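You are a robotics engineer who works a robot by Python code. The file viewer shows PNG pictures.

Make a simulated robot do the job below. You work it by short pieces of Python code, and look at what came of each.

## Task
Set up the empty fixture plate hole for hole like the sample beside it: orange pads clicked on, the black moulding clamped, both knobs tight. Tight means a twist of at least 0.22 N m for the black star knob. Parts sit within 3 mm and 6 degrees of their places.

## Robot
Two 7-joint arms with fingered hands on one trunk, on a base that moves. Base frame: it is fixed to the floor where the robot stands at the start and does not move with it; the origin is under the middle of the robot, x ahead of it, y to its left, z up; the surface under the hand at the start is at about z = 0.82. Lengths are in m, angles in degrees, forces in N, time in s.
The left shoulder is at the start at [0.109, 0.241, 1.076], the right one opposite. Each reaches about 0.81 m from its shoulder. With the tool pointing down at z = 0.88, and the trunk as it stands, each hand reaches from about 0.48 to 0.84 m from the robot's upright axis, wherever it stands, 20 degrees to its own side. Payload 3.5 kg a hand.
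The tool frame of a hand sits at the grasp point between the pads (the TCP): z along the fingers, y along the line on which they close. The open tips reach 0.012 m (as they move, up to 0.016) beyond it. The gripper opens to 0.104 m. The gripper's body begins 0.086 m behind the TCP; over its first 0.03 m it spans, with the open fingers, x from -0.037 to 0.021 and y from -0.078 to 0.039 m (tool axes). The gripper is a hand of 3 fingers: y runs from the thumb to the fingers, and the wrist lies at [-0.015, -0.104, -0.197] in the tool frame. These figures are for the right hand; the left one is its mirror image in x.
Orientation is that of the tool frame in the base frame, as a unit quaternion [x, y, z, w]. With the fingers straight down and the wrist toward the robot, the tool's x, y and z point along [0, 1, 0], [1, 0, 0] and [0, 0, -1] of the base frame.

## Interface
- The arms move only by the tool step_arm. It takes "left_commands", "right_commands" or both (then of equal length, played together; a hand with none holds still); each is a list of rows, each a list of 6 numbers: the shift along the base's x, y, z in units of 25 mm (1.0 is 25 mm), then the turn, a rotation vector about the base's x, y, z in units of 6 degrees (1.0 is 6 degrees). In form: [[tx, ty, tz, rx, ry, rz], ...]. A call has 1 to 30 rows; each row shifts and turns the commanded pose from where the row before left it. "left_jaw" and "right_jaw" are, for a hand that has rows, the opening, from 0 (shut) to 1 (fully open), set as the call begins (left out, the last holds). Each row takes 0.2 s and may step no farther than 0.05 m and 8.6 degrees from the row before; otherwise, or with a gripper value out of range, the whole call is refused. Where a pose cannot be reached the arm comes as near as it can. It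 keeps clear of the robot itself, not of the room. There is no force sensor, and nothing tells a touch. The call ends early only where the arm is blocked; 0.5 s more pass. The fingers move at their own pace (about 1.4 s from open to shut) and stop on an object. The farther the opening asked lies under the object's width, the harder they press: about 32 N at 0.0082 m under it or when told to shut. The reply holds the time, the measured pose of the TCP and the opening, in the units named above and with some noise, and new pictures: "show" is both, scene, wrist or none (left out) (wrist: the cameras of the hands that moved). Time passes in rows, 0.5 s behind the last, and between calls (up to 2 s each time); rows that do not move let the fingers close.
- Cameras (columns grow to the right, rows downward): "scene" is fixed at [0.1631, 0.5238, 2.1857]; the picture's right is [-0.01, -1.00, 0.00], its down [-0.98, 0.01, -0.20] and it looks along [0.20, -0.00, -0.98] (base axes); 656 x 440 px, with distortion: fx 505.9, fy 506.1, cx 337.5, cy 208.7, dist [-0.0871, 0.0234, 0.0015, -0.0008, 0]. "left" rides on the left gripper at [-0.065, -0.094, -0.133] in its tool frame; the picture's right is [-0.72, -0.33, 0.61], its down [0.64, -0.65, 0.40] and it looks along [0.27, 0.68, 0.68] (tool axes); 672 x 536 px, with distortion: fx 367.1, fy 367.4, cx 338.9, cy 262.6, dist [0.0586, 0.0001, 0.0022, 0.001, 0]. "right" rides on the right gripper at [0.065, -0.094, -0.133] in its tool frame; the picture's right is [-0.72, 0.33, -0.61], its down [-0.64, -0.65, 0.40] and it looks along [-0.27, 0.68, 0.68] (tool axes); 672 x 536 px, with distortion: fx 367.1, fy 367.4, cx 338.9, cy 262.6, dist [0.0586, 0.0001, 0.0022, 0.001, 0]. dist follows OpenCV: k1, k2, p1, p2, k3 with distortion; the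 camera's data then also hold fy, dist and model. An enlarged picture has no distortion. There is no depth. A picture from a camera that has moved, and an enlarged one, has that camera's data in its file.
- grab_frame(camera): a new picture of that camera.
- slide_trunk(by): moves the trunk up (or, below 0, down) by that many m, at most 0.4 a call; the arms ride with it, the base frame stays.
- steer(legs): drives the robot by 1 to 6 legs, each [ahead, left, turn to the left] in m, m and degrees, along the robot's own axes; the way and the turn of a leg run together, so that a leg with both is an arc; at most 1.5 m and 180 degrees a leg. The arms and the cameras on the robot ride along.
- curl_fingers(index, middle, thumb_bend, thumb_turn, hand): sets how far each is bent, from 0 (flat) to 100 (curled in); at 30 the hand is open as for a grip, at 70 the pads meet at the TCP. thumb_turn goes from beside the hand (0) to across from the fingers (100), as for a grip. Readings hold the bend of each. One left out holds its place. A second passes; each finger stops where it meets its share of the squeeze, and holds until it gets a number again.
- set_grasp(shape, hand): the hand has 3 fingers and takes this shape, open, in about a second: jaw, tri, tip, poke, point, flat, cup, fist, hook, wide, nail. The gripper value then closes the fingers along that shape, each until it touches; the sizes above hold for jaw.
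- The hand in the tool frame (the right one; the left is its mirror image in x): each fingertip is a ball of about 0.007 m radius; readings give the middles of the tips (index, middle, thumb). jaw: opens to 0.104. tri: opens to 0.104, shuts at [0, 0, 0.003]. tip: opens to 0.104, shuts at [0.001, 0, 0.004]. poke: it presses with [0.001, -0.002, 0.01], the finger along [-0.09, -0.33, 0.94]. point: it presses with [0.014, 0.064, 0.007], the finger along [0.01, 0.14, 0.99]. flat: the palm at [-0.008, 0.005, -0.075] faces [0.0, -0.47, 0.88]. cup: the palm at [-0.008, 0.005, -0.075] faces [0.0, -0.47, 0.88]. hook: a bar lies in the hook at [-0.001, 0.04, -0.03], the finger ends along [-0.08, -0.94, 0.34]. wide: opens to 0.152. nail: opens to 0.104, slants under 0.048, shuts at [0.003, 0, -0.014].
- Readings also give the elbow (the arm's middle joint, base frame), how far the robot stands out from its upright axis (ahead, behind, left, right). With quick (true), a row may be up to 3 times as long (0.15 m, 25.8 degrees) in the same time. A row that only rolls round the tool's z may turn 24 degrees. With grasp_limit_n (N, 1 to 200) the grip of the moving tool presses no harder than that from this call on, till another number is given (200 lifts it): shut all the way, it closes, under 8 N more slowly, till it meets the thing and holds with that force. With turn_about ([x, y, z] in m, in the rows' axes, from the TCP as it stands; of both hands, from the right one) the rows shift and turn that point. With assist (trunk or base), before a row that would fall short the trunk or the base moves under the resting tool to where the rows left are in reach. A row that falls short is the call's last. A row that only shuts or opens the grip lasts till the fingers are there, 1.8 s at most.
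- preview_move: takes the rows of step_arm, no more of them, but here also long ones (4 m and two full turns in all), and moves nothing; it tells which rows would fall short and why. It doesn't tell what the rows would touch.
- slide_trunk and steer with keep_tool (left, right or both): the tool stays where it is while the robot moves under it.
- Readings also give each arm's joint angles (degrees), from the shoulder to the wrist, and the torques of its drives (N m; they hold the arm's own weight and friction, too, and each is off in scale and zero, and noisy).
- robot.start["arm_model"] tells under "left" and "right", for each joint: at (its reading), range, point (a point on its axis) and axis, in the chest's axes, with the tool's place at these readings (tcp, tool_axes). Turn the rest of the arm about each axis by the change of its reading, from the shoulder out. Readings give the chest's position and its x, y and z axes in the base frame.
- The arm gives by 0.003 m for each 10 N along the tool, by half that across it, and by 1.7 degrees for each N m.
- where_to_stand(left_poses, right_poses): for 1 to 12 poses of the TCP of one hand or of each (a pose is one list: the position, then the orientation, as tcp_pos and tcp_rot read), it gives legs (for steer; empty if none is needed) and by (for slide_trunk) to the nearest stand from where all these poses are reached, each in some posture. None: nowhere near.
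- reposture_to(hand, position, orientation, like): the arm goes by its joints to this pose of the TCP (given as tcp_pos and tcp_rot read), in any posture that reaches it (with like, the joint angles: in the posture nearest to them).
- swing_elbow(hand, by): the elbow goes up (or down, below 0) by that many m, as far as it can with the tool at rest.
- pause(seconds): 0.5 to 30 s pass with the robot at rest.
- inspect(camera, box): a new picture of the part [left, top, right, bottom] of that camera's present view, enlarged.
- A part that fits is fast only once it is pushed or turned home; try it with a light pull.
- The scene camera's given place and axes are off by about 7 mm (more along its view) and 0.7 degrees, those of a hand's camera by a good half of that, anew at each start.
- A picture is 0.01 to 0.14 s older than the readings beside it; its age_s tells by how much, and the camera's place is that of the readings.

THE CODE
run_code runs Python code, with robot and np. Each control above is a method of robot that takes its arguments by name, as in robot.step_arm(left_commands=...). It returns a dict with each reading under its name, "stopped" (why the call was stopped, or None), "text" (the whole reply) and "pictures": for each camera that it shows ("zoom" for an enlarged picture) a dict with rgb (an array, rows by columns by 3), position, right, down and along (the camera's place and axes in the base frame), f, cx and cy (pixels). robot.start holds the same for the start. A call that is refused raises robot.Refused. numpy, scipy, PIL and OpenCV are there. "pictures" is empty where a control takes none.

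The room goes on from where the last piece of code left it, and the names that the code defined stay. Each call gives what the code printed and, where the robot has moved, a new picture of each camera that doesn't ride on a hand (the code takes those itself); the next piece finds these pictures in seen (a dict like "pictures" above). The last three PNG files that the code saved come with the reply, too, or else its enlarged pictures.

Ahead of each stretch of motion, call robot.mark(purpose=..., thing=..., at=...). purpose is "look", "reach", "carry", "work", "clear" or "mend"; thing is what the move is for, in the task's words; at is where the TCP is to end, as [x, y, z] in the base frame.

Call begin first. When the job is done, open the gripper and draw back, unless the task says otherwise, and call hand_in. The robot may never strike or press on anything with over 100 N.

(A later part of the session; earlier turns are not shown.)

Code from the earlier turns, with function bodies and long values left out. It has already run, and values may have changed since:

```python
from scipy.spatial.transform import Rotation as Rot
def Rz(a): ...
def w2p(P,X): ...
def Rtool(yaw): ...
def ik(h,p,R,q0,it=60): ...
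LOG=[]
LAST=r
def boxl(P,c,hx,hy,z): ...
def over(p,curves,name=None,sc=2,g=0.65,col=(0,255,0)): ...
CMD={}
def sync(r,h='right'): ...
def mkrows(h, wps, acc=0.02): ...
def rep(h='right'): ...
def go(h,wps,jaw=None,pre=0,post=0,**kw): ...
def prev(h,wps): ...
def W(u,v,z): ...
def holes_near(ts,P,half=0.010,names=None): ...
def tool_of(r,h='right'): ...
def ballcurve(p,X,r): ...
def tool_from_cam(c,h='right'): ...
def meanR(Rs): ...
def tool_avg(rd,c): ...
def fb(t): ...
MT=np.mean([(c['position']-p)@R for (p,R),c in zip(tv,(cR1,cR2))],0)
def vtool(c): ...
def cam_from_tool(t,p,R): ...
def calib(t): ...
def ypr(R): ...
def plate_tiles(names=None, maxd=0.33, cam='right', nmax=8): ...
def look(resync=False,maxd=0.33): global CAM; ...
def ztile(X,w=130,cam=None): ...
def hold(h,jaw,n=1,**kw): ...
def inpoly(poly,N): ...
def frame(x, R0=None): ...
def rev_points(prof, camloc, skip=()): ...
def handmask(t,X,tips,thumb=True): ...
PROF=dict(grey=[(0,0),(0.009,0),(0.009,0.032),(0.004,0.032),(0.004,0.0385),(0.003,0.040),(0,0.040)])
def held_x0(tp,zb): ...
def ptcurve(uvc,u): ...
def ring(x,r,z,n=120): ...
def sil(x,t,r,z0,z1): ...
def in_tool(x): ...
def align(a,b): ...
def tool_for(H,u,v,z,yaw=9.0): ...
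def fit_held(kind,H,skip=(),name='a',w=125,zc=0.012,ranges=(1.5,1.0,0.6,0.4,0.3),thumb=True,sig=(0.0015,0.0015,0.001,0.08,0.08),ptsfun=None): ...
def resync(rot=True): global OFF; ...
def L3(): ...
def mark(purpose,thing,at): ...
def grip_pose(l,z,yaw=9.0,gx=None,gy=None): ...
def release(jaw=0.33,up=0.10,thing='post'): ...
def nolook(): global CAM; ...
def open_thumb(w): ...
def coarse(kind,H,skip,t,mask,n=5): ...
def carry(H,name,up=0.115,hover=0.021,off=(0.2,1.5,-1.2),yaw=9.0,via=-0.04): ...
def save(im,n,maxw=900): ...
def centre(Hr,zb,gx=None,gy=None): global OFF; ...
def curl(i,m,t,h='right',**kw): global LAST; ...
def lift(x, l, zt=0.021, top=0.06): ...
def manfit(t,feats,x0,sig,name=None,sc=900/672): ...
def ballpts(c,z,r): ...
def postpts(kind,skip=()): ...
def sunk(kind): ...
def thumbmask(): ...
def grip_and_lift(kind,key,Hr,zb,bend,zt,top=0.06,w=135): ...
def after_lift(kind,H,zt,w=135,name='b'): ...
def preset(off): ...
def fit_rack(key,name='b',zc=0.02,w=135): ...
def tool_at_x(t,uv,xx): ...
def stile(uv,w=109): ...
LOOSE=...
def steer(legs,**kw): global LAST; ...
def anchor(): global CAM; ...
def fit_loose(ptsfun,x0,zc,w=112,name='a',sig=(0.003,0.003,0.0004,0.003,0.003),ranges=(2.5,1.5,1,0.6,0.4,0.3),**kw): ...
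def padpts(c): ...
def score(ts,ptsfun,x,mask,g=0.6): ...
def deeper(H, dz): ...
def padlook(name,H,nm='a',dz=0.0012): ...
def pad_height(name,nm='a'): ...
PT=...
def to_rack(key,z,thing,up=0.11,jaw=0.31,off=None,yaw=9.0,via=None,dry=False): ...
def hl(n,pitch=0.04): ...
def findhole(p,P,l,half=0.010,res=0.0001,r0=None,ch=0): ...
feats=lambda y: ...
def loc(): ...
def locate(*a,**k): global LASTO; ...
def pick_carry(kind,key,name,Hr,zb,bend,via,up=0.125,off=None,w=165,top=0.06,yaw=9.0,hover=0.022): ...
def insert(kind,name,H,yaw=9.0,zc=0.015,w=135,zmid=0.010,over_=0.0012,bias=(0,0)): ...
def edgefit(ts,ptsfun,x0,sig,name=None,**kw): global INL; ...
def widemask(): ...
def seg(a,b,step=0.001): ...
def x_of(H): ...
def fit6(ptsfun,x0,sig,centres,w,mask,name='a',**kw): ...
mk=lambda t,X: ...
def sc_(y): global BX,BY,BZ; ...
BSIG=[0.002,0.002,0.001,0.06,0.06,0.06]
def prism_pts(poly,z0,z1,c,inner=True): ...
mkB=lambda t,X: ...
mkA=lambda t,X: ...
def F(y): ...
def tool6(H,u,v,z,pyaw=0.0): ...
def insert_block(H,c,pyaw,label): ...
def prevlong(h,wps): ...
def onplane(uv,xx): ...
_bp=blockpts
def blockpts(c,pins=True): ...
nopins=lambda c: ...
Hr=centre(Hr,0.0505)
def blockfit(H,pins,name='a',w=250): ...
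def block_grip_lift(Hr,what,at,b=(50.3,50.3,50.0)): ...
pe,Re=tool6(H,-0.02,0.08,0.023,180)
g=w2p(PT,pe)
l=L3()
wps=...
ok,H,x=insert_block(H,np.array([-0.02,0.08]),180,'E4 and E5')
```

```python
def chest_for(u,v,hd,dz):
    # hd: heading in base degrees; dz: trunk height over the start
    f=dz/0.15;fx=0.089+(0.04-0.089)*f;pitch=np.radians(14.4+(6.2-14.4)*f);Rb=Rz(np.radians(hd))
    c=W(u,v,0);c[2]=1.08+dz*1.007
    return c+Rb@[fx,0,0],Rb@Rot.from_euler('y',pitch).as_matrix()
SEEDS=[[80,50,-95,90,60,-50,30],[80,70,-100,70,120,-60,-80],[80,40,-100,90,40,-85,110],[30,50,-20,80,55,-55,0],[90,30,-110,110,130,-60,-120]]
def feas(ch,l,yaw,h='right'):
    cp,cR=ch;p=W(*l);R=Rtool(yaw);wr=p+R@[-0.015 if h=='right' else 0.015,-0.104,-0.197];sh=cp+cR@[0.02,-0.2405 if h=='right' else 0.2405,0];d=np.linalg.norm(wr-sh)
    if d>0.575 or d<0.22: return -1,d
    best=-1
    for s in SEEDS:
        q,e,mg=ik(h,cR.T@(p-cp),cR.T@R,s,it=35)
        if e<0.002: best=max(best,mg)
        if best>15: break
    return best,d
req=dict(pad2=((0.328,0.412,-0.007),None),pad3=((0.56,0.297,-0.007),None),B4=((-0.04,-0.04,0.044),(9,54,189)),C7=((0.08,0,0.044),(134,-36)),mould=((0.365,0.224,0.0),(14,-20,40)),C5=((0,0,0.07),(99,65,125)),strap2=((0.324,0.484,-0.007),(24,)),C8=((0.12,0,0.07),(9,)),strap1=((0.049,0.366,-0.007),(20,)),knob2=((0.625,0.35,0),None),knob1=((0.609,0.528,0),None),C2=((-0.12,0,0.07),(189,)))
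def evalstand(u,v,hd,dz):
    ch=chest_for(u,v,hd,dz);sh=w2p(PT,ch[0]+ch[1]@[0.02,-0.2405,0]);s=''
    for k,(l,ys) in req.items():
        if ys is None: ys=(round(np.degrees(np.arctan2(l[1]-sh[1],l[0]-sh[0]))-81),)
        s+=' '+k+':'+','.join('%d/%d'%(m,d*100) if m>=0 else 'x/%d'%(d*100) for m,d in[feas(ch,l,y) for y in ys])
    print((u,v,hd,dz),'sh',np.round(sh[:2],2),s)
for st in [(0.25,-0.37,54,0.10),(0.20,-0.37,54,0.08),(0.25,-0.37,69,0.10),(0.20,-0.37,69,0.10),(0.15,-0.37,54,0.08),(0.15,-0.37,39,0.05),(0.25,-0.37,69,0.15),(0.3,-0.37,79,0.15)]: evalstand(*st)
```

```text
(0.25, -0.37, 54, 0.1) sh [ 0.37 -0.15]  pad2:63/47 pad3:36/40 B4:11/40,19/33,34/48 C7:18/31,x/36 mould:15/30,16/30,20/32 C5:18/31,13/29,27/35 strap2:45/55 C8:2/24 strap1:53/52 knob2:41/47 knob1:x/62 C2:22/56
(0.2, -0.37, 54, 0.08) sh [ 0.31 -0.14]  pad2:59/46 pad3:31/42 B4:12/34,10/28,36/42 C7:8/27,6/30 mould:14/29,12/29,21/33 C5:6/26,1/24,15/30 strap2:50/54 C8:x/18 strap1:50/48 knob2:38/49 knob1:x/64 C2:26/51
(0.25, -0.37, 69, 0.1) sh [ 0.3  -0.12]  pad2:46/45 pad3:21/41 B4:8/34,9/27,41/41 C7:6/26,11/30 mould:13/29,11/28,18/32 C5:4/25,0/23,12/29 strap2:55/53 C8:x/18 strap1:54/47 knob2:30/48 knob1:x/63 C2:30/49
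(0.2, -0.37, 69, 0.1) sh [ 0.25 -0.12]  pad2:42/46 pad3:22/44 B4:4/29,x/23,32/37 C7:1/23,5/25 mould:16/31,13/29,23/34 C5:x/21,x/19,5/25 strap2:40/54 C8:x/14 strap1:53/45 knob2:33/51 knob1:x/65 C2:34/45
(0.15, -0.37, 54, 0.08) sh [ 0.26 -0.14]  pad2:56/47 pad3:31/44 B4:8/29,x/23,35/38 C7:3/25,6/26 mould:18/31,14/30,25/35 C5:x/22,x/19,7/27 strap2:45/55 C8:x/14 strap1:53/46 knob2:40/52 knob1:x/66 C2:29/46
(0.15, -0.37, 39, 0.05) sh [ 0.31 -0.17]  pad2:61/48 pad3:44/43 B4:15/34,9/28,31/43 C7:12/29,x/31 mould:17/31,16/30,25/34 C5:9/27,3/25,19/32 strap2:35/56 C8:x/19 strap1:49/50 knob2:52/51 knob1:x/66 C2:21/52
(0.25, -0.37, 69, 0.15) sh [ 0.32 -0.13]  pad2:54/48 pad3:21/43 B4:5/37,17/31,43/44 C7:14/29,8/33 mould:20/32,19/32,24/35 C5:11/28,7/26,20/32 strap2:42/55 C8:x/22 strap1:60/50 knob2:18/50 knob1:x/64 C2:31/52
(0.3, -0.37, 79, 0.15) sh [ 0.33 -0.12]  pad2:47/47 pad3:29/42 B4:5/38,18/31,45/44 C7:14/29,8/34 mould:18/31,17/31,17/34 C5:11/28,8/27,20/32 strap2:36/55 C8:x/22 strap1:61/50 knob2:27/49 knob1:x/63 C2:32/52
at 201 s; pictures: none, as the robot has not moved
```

```python
req=dict(pad2=((0.328,0.412,-0.007),(15,50)),pad3=((0.56,0.297,-0.007),(0,50)),B4=((-0.04,-0.04,0.044),(115,)),C7=((0.08,0,0.044),(134,)),mould=((0.365,0.224,0.0),(-6,)),C5=((0,0,0.10),(79,)),strap2=((0.324,0.484,-0.007),(24,)),C8=((0.12,0,0.1),(9,)),strap1=((0.049,0.366,-0.007),(20,)),knob2=((0.625,0.35,0),None),knob1=((0.609,0.528,0),None),C2=((-0.12,0,0.07),(189,)))
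for st in [(0.26,-0.37,54,0.15),(0.23,-0.37,54,0.15),(0.28,-0.37,60,0.15),(0.24,-0.36,54,0.12),(0.2,-0.37,45,0.15),(0.26,-0.37,54,0.3)]: evalstand(*st)
```

```text
(0.26, -0.37, 54, 0.15) sh [ 0.39 -0.16]  pad2:65/50,53/53 pad3:44/43,48/50 B4:38/39 C7:28/35 mould:23/33 C5:21/32 strap2:x/58 C8:6/27 strap1:42/55 knob2:49/49 knob1:x/64 C2:x/59
(0.23, -0.37, 54, 0.15) sh [ 0.36 -0.16]  pad2:64/50,50/54 pad3:40/44,49/51 B4:32/37 C7:23/33 mould:23/33 C5:15/30 strap2:x/58 C8:2/24 strap1:52/54 knob2:50/50 knob1:x/65 C2:22/57
(0.28, -0.37, 60, 0.15) sh [ 0.38 -0.15]  pad2:63/49,52/52 pad3:35/42,45/49 B4:36/39 C7:26/34 mould:21/32 C5:19/32 strap2:34/56 C8:5/26 strap1:49/54 knob2:44/48 knob1:x/63 C2:x/58
(0.24, -0.36, 54, 0.12) sh [ 0.36 -0.14]  pad2:63/48,57/51 pad3:36/42,18/49 B4:28/35 C7:18/31 mould:15/30 C5:12/29 strap2:45/55 C8:0/23 strap1:54/52 knob2:43/48 knob1:x/63 C2:24/56
(0.2, -0.37, 45, 0.15) sh [ 0.36 -0.18]  pad2:58/52,39/56 pad3:51/46,51/53 B4:35/38 C7:27/35 mould:27/35 C5:17/31 strap2:x/60 C8:4/25 strap1:40/56 knob2:58/52 knob1:x/67 C2:x/58
(0.26, -0.37, 54, 0.3) sh [ 0.42 -0.19]  pad2:x/61,x/64 pad3:52/53,x/59 B4:41/51 C7:58/48 mould:51/47 C5:49/43 strap2:x/68 C8:17/38 strap1:x/67 knob2:x/58 knob1:x/72 C2:x/68
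at 201 s; pictures: none, as the robot has not moved
```

```python
def leg_to(u,v,hd):
    b=LAST['robot x, y, heading'];d=(W(u,v,0)[:2]-b[:2]);th=np.radians(hd-b[2]);d=(Rz(-np.radians(b[2])-th/2)@np.r_[d,0])[:2]/np.sinc(th/2/np.pi)
    return [float(d[0]),float(d[1]),float(np.degrees(th))]
release(0.70,thing='white block');l=L3()
go('right',[(W(l[0],l[1],0.095),None,0.03),(W(l[0]+0.05,l[1],0.14),85,0.035)],quiet=True)
mark('reach','second orange pad',W(0.328,0.412,-0.007))
lg=leg_to(0.25,-0.375,57);print(lg)
r=steer([lg]);rep()
```

```text
[-0.0796274901813169, -0.3082643649632094, 46.900000000000006]
steer None base [-0.0458, 0.2177, 55.7] plate-frame [ 0.254  -0.3782] chest [-0.0226, 0.2498, 1.2319] [0.558, 0.24, 0.586, 0.47]
anchored tcp(plate) [-56.4  38.4 140.6] [131.01   0.23   0.24]
t 205.6 tcp(plate) mm [-56.2  38.9 140.8] read-cmd mm [ 0.5 -0.1  0.2] deg [-0.03 -0.05 -0.04] w 0.0706
   tips [[0.0059, 0.0437, 0.0032], [-0.0112, 0.0439, 0.0041], [0.0006, -0.0447, 0.0032]] q [94.6, 37.4, -97.4, 91.7, 105.2, -48.0, -27.9] tq [13.1, 0.8, 6.61, 0.09, 0.32, 0.49, -0.05] chestz 1.2319
at 206 s; pictures: scene
```

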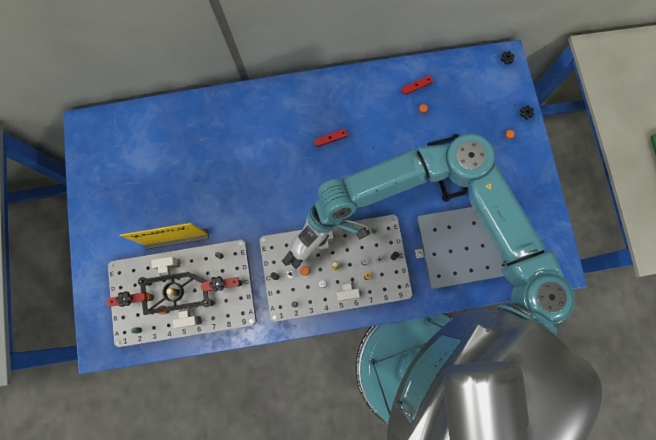

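```python
def scene_fit(key,ptsfun,x0,**kw): return edgefit(stile(LOOSE[key]),ptsfun,x0,[0.003,0.003,0.0002,0.001,0.001]+[0.05]*(len(x0)-5),ranges=(2.5,1.5,1,0.6),ns=1,**kw)
xp2=scene_fit('pad2',padpts,[0.327,0.411,-0.02,0,0]);xp3=scene_fit('pad3',padpts,[0.560,0.296,-0.02,0,0])
GX,GY=0.0,0.0005
pg,Rg=grip_pose(xp2[:2],0.012,45);g=w2p(PT,pg)
wps=[(W(0.10,0.19,0.135),90,0.045),(W(g[0]-0.02,g[1]-0.02,0.06),48,0.045),(W(g[0],g[1],0.035),Rg,0.025),(pg,Rg,0.015)]
prev('right',wps);go('right',wps,jaw=0.36)
nolook();x=fit_loose(padpts,[xp2[0],xp2[1],-0.02,0,0],0.007,ranges=(4,2.5,1.5,1,0.6,0.4,0.3));Hr=in_tool(x)
```

```text
fit mm [327.58 410.31 -20.11] tilt deg [-0.05  0.04] inl 0.46 254 sd [0.05 0.08 0.2 ] [0.06 0.06]
fit mm [560.06 292.93 -20.07] tilt deg [-0.06  0.07] inl 0.37 254 sd [0.09 0.07 0.2 ] [0.06 0.06]
16 rows every row is in reach
right fingertips at the last pose, as now bent (base frame): [[0.769, 0.303, 0.848], [0.782, 0.292, 0.847], [0.711, 0.236, 0.848]]
t 209.2 tcp(plate) mm [325.3 410.2  12.7] read-cmd mm [-0.1  2.6  0.7] deg [ 0.19  0.17 -0.03] w 0.0369
   tips [[0.0066, 0.0252, 0.0037], [-0.0112, 0.0249, 0.0041], [0.0, -0.0273, 0.0035]] q [79.1, 75.0, -107.4, 62.0, 112.0, -21.5, -12.1] tq [8.69, 4.3, 4.38, -0.96, 0.12, 0.63, -0.03] chestz 1.2317
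read tcp(plate) mm [326.3  410.19  12.15] ypr [44.97 -0.04  0.13] read-cmd(plate) [-1.58  0.29  0.15]
fit mm [325.09 411.5  -19.31] tilt deg [-0.02 -0.21] inl 0.8 235 sd [0.03 0.16 0.2 ] [0.14 0.14]
in tool mm [ 0.14  1.74 31.46] axis [ 0.005   0.0032 -1.    ]
at 209 s; pictures: scene, a.png
```

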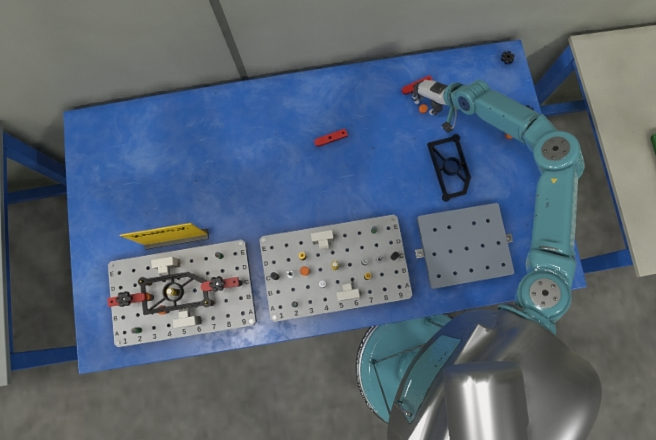

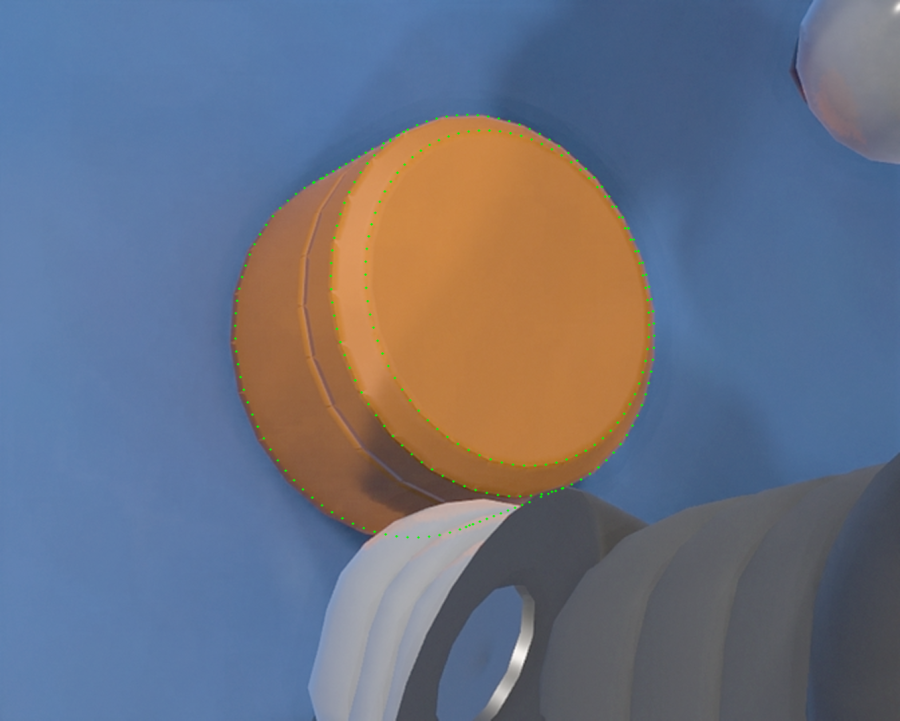

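```python
def pad_pick(Hr,name):
    Hr=deeper(Hr,0.0005);R=CMD['right'][1];d=R@(Hr[0]-[GX,GY,0.0125]);p1=CMD['right'][0]+d
    go('right',[(p1+[0,0,0.012],None,0.008),(p1,None,0.006)],quiet=True)
    nolook();p,R=vtool(CAM);l=w2p(PT,p+R@[GX,GY,0.0125]);x=fit_loose(padpts,[l[0],l[1],-0.02,0,0],0.007,name=None,ranges=(3,2,1.2,0.6,0.4,0.3));Hr=deeper(in_tool(x),0.0005)
    if np.linalg.norm(Hr[0][:2]-[GX,GY])>0.0018 or Hr[0][2]>0.0142: Hr=centre(Hr,0.0125)
    curl(64,66,63.8)
    mark('carry','orange pad onto the grey post in '+name,W(*hl(name)[:2],0.044))
    p0=CMD['right'][0];go('right',[(p0+[0,0,0.012],None,0.008),(p0+[0,0,0.05],None,0.025)],quiet=True)
    nolook();x,t=fit_held('pad',(np.array([0.001,0.001,0.011]),Hr[1]),zc=0.007,w=112,ranges=(2.5,1.5,1,0.6,0.4,0.3),thumb=thumbmask(),ptsfun=padpts,name='b');H=deeper(in_tool(x),0.0009);print(LAST['right_bend'])
    return INL>0.7 and abs(H[1][2,2])>np.cos(np.radians(8)) and np.linalg.norm(H[0][:2])<0.005,H
ok,H=pad_pick(Hr,'B4');print(ok)
if ok:
    CMD['right']=list(vtool(CAM));pe,Re=tool_for(H,-0.04,-0.04,0.047,109);g=w2p(PT,pe);l=L3()
    wps=[(W(l[0]-0.04,l[1]-0.05,0.10),50,0.045),(W(0.12,0.14,0.128),85,0.045),(W(g[0]+0.012,g[1]+0.012,0.122),Re,0.04),(W(g[0],g[1],0.10),Re,0.022),(pe,Re,0.014)]
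    prev('right',wps);go('right',wps);H,b=padlook('B4',H,dz=0.0009)
```

```text
read tcp(plate) mm [325.45 409.73  -7.03] ypr [44.97 -0.06  0.13] read-cmd(plate) [-1.57 -1.47  0.43]
fit mm [325.2  410.94 -18.93] tilt deg [-0.03 -0.18] inl 0.85 225 sd [0.03 0.16 0.18] [0.13 0.13]
in tool mm [-0.54  1.11 11.9 ] axis [ 0.0046  0.0034 -1.    ]
t 211.6 tcp(plate) mm [325.2 411.8  -4.2] read-cmd mm [0.3 1.9 3.3] deg [ 0.38 -0.28 -0.18] w 0.0188
   tips [[0.0064, 0.015, 0.0028], [-0.0112, 0.0112, 0.0072], [0.0026, -0.0189, 0.0034]] q [74.5, 72.8, -105.1, 58.8, 116.6, -19.4, -16.5] tq [5.07, 4.69, 1.85, -0.66, 0.02, -0.28, -0.06] chestz 1.2318
   bend [65.0, 65.0, 64.0, 100.0] None
read tcp(plate) mm [327.64 411.63  41.93] ypr [44.93 -0.03  0.1 ] read-cmd(plate) [ 0.62  0.44 -0.61]
fit mm [327.97 407.71  28.62] tilt deg [-1.52  5.05] inl 0.69 140 sd [0.09 0.58 0.62] [0.37 0.38]
in tool mm [ 2.01 -3.38 13.31] axis [-0.0851 -0.0296 -0.9959]
[64.0, 63.0, 64.0, 100.0]
False
at 213 s; pictures: scene, b.png
```

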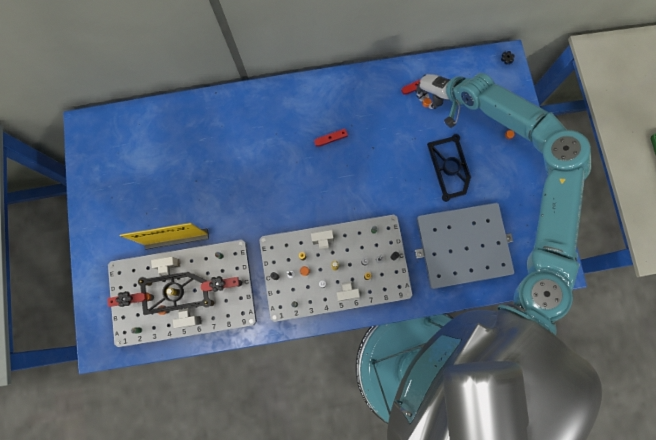

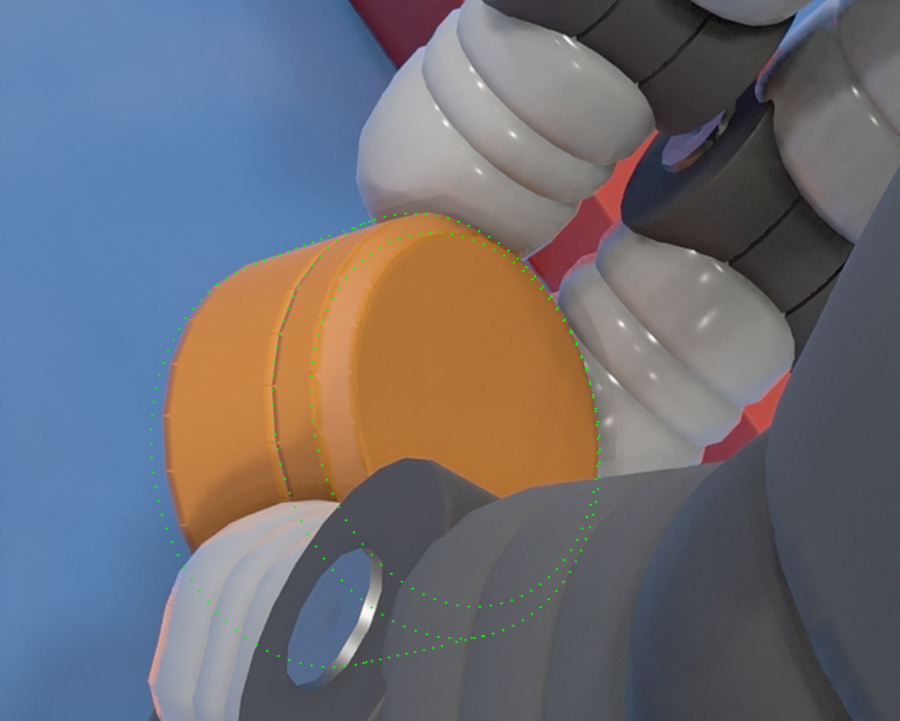

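```python
import inspect as _ins
print(PROF['pad'])
nolook();p,R=vtool(CAM);t=ztile(p+R@[0,0,0.004],w=130,cam=CAM);over(t,[],'a',g=0.6)
print(LAST['right_fingertips'],LAST['right_bend'],MT)
```

```text
[(0, 0), (0.01205, 0), (0.01205, 0.0084), (0.012, 0.0085), (0.012, 0.0115), (0.0105, 0.013), (0, 0.013)]
read tcp(plate) mm [327.64 411.63  41.93] ypr [44.93 -0.03  0.1 ] read-cmd(plate) [ 0.62  0.44 -0.61]
[[0.0048, 0.0141, 0.0052], [-0.0107, 0.0086, 0.0087], [0.0026, -0.0189, 0.0034]] [64.0, 63.0, 64.0, 100.0] [ 0.0633 -0.0937 -0.1304]
at 213 s; pictures: a.png
```

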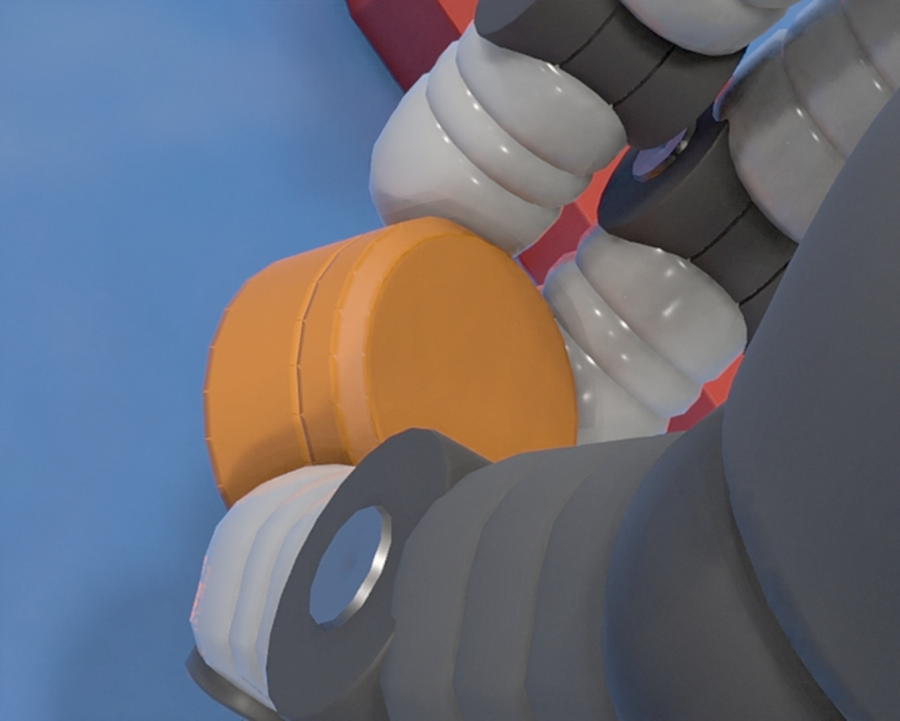

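```python
def feats(y): return [(('c',0.0105,0.013),[(371,330),(374,300),(386,268),(405,245),(440,233),(370,380),(378,420)]),
 (('c',0.012,0.0084),[(298,360),(303,320),(301,415),(322,272),(345,245),(309,452)]),
 (('c',0.01205,0.0),[(207,392),(211,350),(209,437),(222,310),(245,282),(218,475)])]
p,R=vtool(CAM);l=w2p(PT,p+R@[0.002,-0.003,0.012])
x=manfit(t,feats,[l[0],l[1],l[2],0,0],[0.004,0.004,0.003,0.3,0.3],name='a');H=in_tool(x)
x=edgefit(t,padpts,x,[0.002,0.002,0.002,0.1,0.1],ranges=(0.6,0.4,0.3),mask=lambda t,X:handmask(t,X,LAST['right_fingertips'],thumbmask()),name='b',ns=1);H=in_tool(x)
```

```text
fit [327.84 407.42  28.4 ] [-11.26   6.47] [] rms px 1.07 sd [0.19 0.78 1.17] [0.62 0.57] []
in tool mm [ 2.29 -3.53 13.53] axis [-0.2034  0.0926 -0.9747]
fit mm [327.96 406.72  29.53] tilt deg [-9.29  7.18] inl 0.95 131 sd [0.07 0.36 0.42] [0.26 0.28]
in tool mm [ 2.6  -4.18 12.4 ] axis [-0.1935  0.0579 -0.9794]
at 213 s; pictures: a.png, b.png
```

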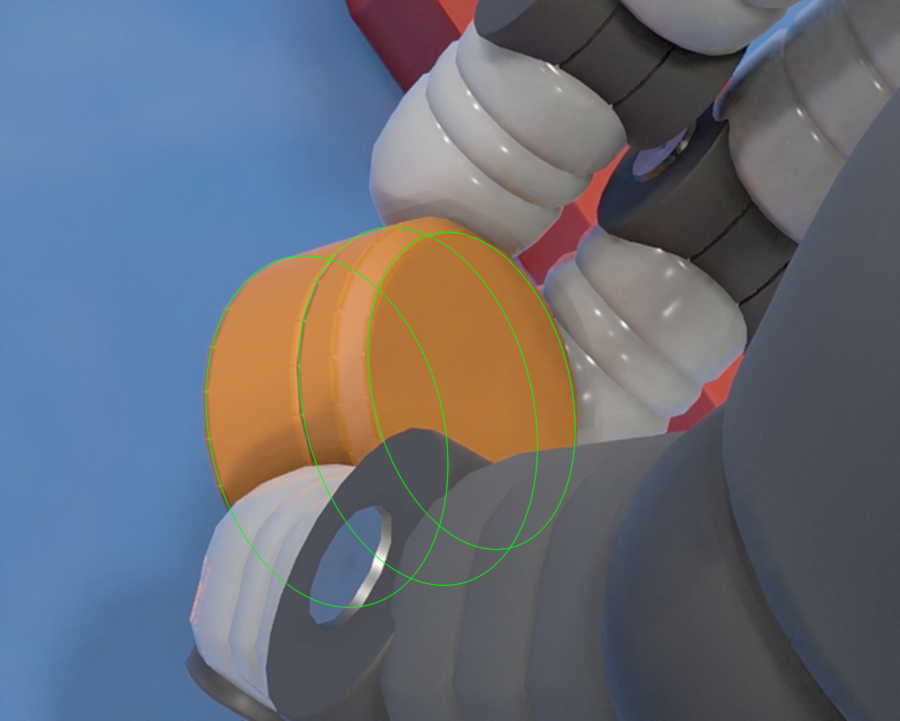

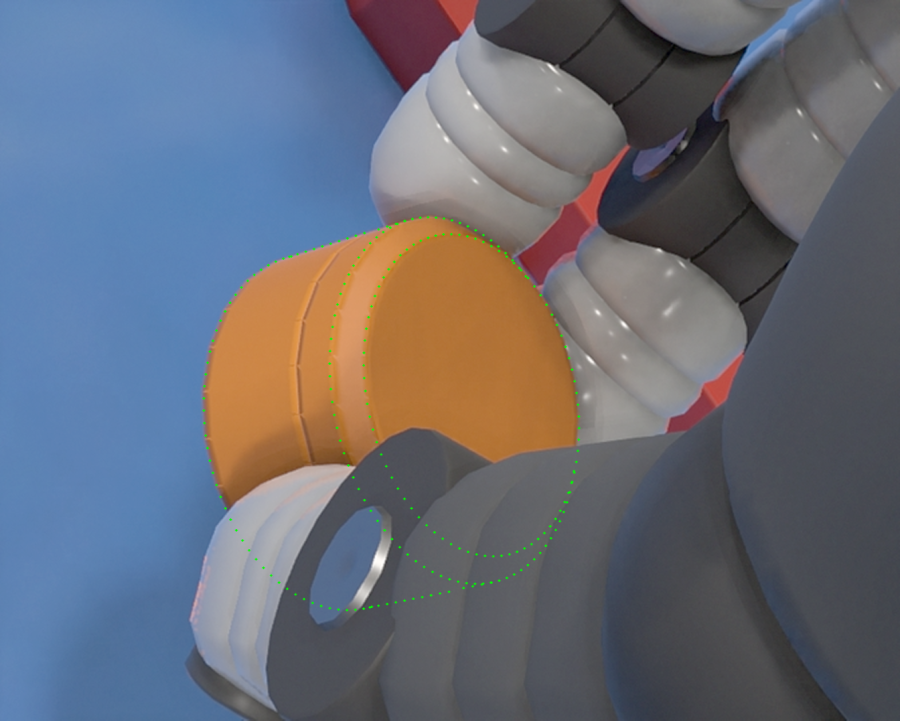

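```python
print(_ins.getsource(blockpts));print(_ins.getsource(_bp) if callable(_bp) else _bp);print(PROF)
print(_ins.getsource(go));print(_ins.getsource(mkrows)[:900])
H=deeper(H,0.0009);print(H)
pe,Re=tool_for(H,-0.04,-0.04,0.047,109)
Rl=Rz(PT[3]).T@Re;print(w2p(PT,pe),np.round(Rl,3))
for nm,q in dict(thumbIP=[0,-0.044,-0.03],thumbtip=[0.0026,-0.019,0.003],pip1=[0.01,0.05,-0.03],pip2=[-0.015,0.05,-0.03],thumbMCP=[0,-0.06,-0.06]).items(): print(nm,np.round(w2p(PT,pe+Re@q)*1000))
```

```text
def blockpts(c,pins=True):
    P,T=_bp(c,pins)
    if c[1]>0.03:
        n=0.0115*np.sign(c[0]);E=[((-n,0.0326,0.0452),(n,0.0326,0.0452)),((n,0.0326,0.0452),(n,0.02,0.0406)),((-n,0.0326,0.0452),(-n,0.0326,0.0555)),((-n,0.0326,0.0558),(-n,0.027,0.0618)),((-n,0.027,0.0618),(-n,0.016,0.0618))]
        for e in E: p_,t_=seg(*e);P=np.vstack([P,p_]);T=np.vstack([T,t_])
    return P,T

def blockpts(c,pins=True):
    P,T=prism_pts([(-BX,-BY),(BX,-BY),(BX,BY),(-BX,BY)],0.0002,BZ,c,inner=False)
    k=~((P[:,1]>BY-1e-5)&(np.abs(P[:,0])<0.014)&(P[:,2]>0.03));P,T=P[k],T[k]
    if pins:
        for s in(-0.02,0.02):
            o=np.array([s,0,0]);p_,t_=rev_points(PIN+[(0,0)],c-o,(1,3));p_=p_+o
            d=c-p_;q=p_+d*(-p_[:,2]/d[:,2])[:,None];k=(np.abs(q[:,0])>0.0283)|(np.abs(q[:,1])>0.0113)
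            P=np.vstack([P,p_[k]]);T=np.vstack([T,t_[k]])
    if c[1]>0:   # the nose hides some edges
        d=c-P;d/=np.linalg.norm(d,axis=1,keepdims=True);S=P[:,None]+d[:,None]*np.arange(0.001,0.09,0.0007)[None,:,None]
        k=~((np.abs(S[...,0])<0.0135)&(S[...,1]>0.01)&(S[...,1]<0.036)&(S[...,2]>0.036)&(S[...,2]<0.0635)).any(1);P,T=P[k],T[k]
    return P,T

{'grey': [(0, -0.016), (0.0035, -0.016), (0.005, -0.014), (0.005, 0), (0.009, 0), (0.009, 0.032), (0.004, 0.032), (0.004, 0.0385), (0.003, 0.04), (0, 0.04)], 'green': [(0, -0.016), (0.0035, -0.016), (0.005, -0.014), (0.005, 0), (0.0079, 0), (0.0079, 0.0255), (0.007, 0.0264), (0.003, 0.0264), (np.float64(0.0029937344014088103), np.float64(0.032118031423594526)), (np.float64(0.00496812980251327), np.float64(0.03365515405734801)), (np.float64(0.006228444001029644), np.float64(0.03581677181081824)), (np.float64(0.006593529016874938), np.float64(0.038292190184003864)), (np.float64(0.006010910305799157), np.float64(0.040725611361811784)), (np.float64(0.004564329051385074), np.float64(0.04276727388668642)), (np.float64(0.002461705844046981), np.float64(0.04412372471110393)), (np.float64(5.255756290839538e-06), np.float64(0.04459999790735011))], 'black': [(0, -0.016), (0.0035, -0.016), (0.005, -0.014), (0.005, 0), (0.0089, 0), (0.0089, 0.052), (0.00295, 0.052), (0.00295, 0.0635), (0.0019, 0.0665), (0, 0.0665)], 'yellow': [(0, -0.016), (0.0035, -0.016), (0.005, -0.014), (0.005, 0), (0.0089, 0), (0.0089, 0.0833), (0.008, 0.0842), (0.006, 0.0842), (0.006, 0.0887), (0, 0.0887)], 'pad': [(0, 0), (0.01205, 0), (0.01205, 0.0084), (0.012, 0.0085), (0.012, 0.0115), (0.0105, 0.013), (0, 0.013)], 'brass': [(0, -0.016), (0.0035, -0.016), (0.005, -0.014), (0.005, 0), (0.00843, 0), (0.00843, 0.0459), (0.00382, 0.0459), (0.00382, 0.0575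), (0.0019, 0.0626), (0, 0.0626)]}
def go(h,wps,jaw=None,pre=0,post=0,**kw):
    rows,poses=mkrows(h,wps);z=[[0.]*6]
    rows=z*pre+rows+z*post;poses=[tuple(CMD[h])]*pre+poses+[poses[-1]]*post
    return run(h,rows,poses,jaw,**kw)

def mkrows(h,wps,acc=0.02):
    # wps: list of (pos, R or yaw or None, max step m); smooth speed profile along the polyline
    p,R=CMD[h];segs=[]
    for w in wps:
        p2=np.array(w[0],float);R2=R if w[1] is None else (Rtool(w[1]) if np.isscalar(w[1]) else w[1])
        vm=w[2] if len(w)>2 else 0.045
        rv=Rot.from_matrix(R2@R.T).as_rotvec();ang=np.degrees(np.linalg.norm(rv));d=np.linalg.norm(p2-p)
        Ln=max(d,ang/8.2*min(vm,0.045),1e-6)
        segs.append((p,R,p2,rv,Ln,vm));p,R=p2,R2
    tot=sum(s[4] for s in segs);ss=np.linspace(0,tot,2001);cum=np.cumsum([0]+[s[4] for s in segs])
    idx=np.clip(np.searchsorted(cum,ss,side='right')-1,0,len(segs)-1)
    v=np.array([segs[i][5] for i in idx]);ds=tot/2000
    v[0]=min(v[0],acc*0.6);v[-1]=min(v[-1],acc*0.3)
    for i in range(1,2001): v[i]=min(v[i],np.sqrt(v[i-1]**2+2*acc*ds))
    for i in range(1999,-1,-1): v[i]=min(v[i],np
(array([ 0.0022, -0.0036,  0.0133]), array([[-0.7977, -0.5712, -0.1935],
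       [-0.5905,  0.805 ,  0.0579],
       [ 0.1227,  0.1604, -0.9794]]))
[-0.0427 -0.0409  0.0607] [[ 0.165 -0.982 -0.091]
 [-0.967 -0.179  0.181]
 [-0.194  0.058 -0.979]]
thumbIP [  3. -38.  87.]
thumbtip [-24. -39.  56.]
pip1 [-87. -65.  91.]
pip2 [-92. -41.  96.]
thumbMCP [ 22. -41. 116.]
at 213 s; pictures: none, as the robot has not moved
```

```python
CMD['right']=list(vtool(CAM));l=L3()
pe,Re=tool_for(H,-0.04,-0.04,0.047,113)
def Rc(yaw): return tool_for(H,0,0,0,yaw)[1]
le=w2p(PT,pe)
wps=[(W(l[0]-0.04,l[1]-0.05,0.10),Rc(50),0.04),(W(0.12,0.14,0.128),Rc(85),0.045),(W(le[0],le[1],0.122),Re,0.045),(W(le[0],le[1],0.10),Re,0.02),(pe,Re,0.012)]
prevlong('right',wps)
```

```text
every row is in reach
right fingertips at the last pose, as now bent (base frame): [[0.23, 0.576, 0.896], [0.247, 0.578, 0.894], [0.246, 0.547, 0.895]]
at 213 s; pictures: scene
```

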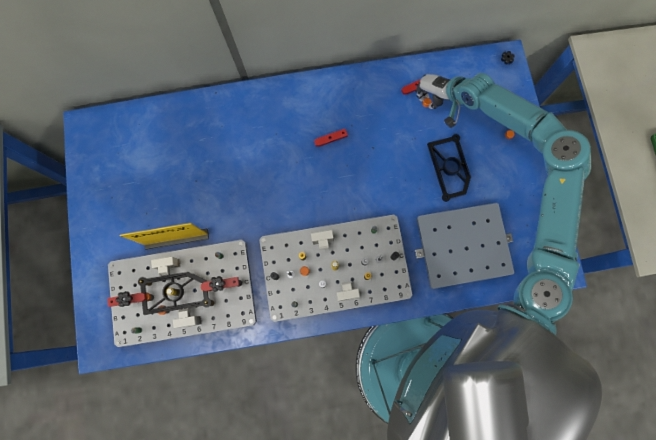

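```python
mark('carry','orange pad onto the grey post in B4',pe)
go('right',wps)
H1=H
H,b=padlook('B4',H,dz=0.0009)
```

```text
t 217.2 tcp(plate) mm [-43.2 -43.2  60.6] read-cmd mm [-2.1  0.3 -0.1] deg [-0.22  0.02 -0.06] w 0.0188
   tips [[0.0048, 0.0141, 0.0052], [-0.0107, 0.0086, 0.0087], [0.0026, -0.0189, 0.0034]] q [86.7, 33.9, -107.0, 116.7, 35.0, -47.6, 44.9] tq [10.98, 0.9, 5.84, 1.55, -0.41, 0.36, -0.03] chestz 1.2295
3 holes d [0.69 0.22 1.9 ] [ 0.045 -0.059  0.071] e mm 0.007 r 5.234
visual tcp(plate) mm [-42.54 -43.48  59.81] ypr [113.25  -3.07 -11.1 ] vis-cmd(plate) mm [ 0.06 -2.37 -0.84]
fit mm [-39.52 -43.23  46.41] tilt deg [-2.2  -0.77] inl 0.84 132 sd [0.48 0.19 0.42] [0.24 0.34]
in tool mm [ 3.04 -3.7  12.88] axis [-0.2318  0.0571 -0.9711]
pad base [-40.2812 -42.8314  45.6384] [64.0, 64.0, 64.0, 100.0]
at 217 s; pictures: scene, a.png
```

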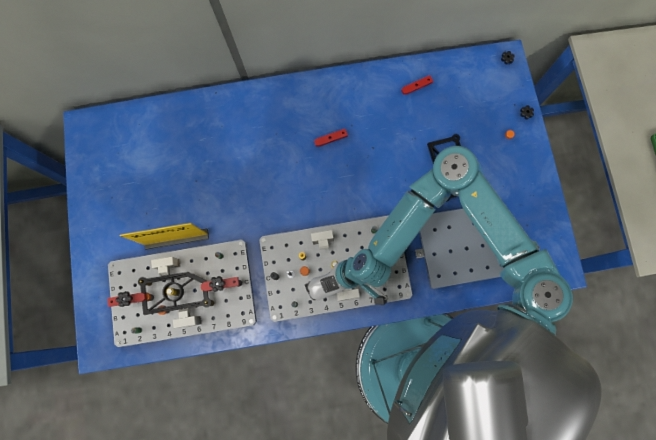

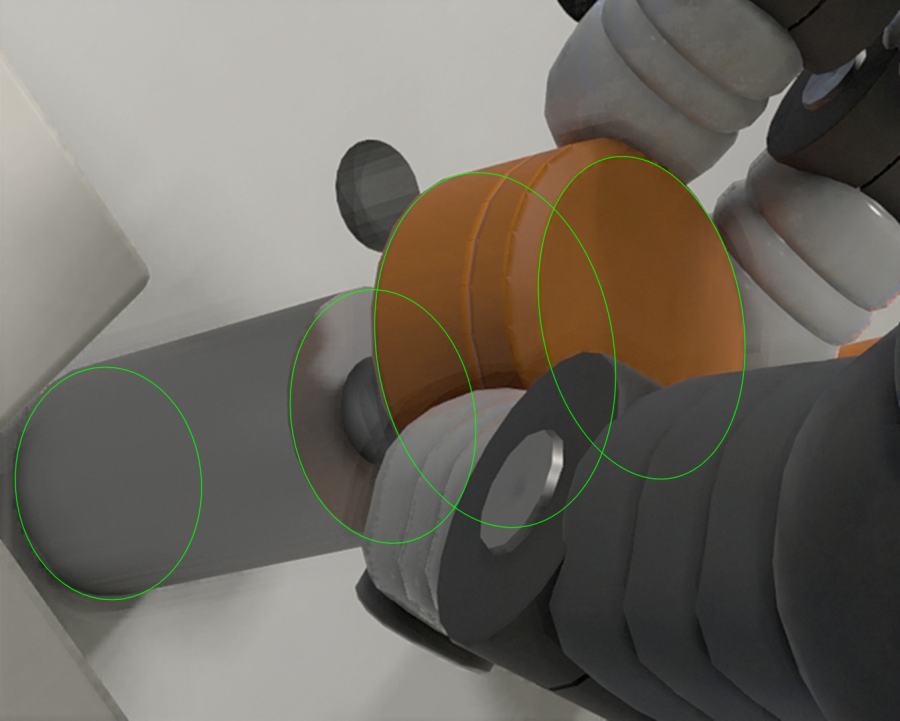

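```python
h=hl('B4');print(h)
resync();p1,R1=tool_for(H,h[0],h[1],0.043,113)
go('right',[(p1,R1,0.002)],quiet=True)
H,b=padlook('B4',H,dz=0.0009)
```

```text
[-0.04 -0.04  0.  ]
OFF [ 9.42 -1.17  1.09]
5 holes d [ 0.93 -1.42  0.04] [-0.102 -0.071 -0.004] e mm 0.009 r 5.226
visual tcp(plate) mm [-42.24 -41.3   57.11] ypr [113.35  -3.48 -13.26] vis-cmd(plate) mm [-0.17 -0.11 -0.05]
fit mm [-39.01 -40.8   44.06] tilt deg [-0.31  0.1 ] inl 0.89 132 sd [0.51 0.21 0.43] [0.25 0.34]
in tool mm [ 3.25 -4.04 12.42] axis [-0.2337  0.0577 -0.9706]
pad base [-39.7837 -40.3701  43.3115] [64.0, 64.0, 64.0, 100.0]
at 218 s; pictures: scene, a.png
```

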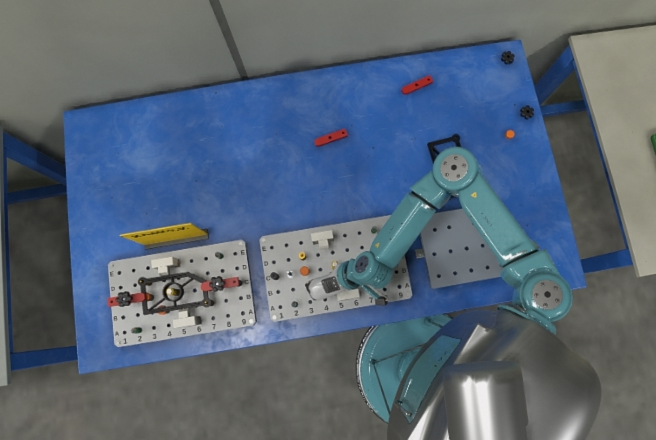

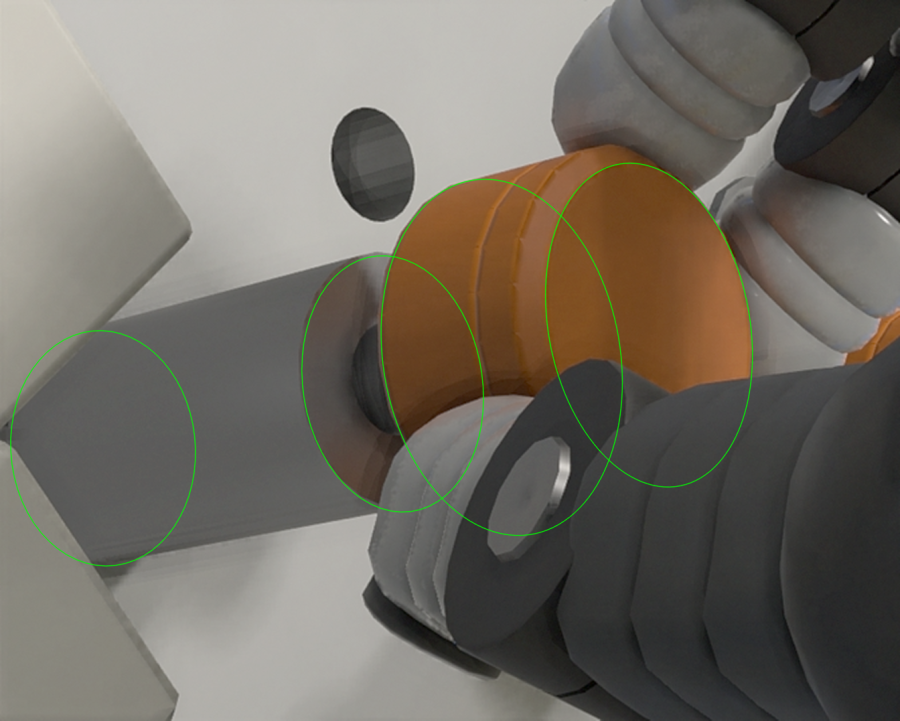

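```python
go('right',[(CMD['right'][0]+Rz(PT[3])@[0,0.0003,0.036-b[2]],None,0.003)],quiet=True)
H,b=padlook('B4',H,dz=0.0009)
```

```text
5 holes d [ 1.08 -0.63  0.04] [-0.011 -0.062 -0.022] e mm 0.007 r 5.225
visual tcp(plate) mm [-42.98 -40.42  53.36] ypr [113.42  -3.66 -13.4 ] vis-cmd(plate) mm [-0.9   0.47  3.51]
fit mm [-40.73 -39.44  40.72] tilt deg [8.94 5.2 ] inl 0.67 127 sd [0.46 0.2  0.38] [0.36 0.49]
in tool mm [ 2.5  -3.22 12.21] axis [-0.0602  0.0141 -0.9981]
pad base [-41.5127 -39.015   39.9831] [64.0, 64.0, 64.0, 100.0]
at 219 s; pictures: scene, a.png
```

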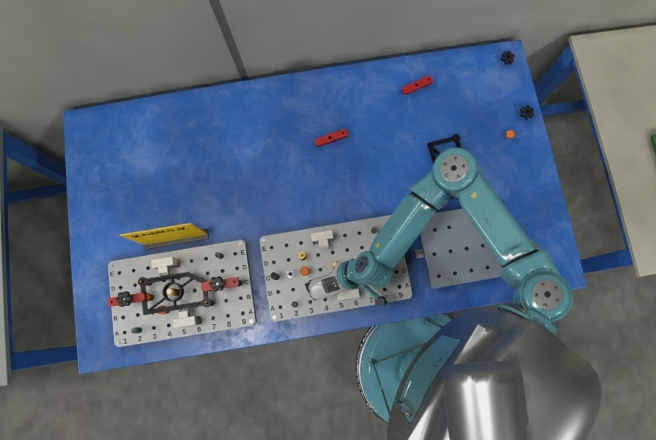

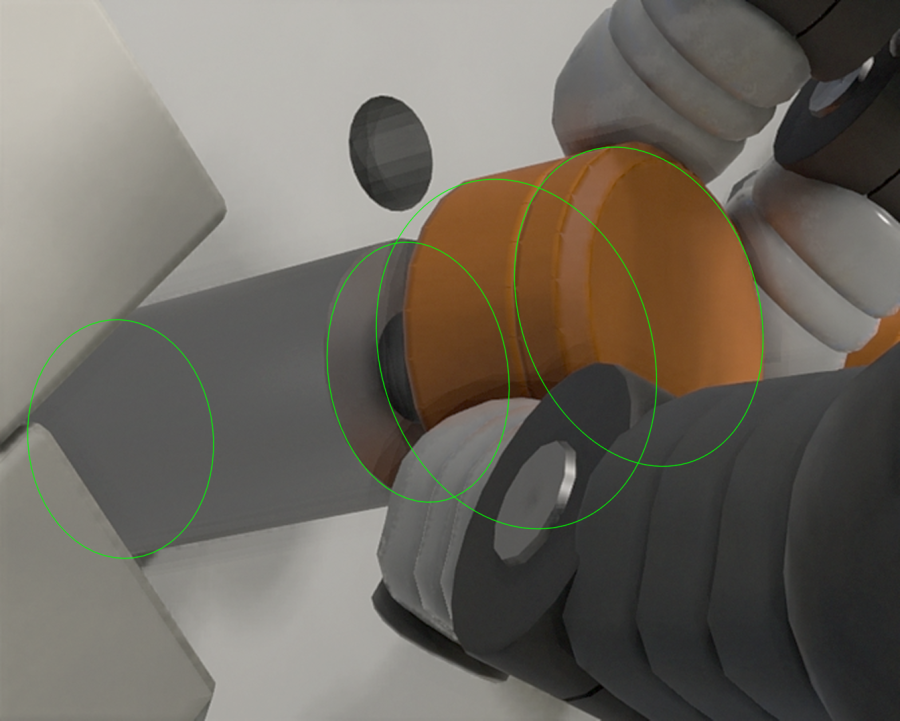

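```python
p,R=vtool(CAM);t=ztile(p+R@[0.002,-0.003,0.016],w=120,cam=CAM);over(t,[],'b',g=0.55);rep()
for e in LOG[-3:]: print(e[3]['right_joint torques'])
```

```text
t 219.0 tcp(plate) mm [-44.3 -40.   53.8] read-cmd mm [0.6 2.3 3.9] deg [ 0.39  0.16 -0.06] w 0.0184
   tips [[0.0058, 0.014, 0.0041], [-0.0107, 0.0086, 0.0087], [0.0026, -0.0189, 0.0034]] q [84.9, 33.9, -107.0, 116.7, 30.6, -48.8, 45.7] tq [8.68, 0.7, 3.8, 1.29, 0.08, 0.15, -0.02] chestz 1.2296
[10.98, 0.9, 5.84, 1.55, -0.41, 0.36, -0.03]
[11.82, 0.82, 5.69, 1.78, -0.28, 0.43, -0.13]
[8.68, 0.7, 3.8, 1.29, 0.08, 0.15, -0.02]
at 219 s; pictures: b.png
```

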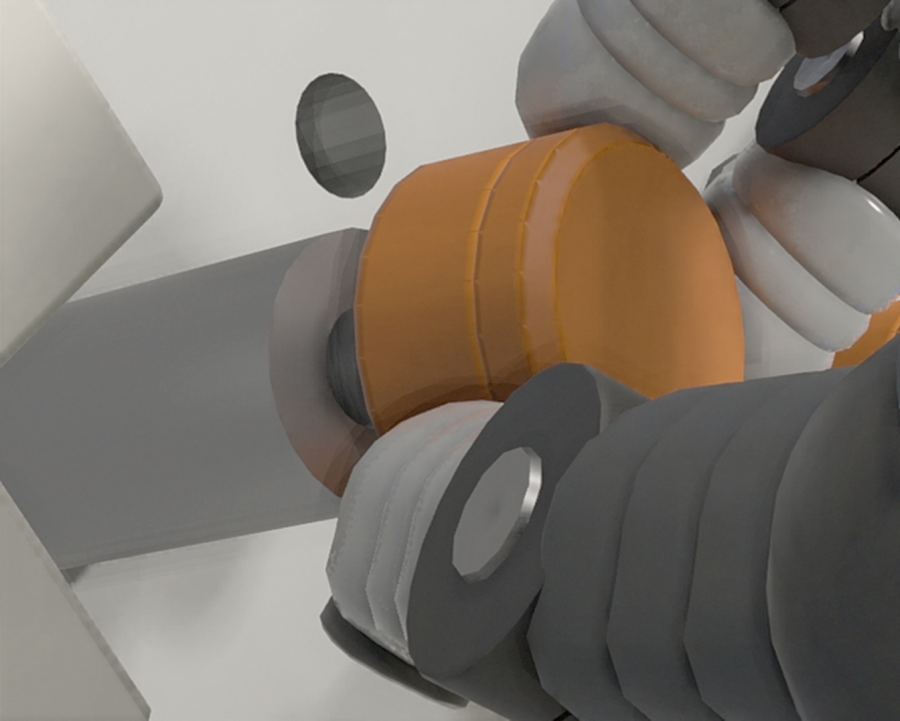

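```python
def feats(y): return [(('c',0.0105,0.013),[(555,260),(560,205),(580,170),(615,145),(557,320),(566,360)]),
 (('c',0.012,0.0084),[(476,280),(479,230),(492,190),(480,338),(490,395),(512,158)]),
 (('c',0.01205,0.0),[(357,300),(361,250),(375,217),(397,185),(362,362),(373,415)])]
l=w2p(PT,p+R@[0.002,-0.003,0.012])
x=manfit(t,feats,[l[0],l[1],l[2],0,0],[0.004,0.004,0.003,0.3,0.3],name='a');Hm=in_tool(x)
x=edgefit(t,padpts,x,[0.002,0.002,0.002,0.1,0.1],ranges=(0.6,0.4,0.3),mask=lambda t,X:handmask(t,X,LAST['right_fingertips'],thumbmask()),name='b',ns=1);Hm=in_tool(x)
v=w2p(PT,CAM['position'])-x[:3];v/=v[2];print('ray',v)
for z in (0.039,0.040,0.041): print((x[:3]+v*(z-x[2]))*1000)
```

```text
fit [-40.49 -39.54  39.93] [-5.21 -7.13] [] rms px 1.09 sd [0.8  0.33 0.9 ] [0.59 0.59] []
in tool mm [ 2.84 -3.48 12.93] axis [-0.3425  0.1604 -0.9257]
fit mm [-36.84 -41.19  43.93] tilt deg [-3.96 -5.36] inl 0.91 126 sd [0.49 0.2  0.43] [0.28 0.33]
in tool mm [ 4.3  -6.34  8.28] axis [-0.3163  0.1365 -0.9388]
ray [ 0.9902 -0.5468  1.    ]
[-41.7224 -38.4904  39.    ]
[-40.7322 -39.0372  40.    ]
[-39.742  -39.5841  41.    ]
at 219 s; pictures: a.png, b.png
```

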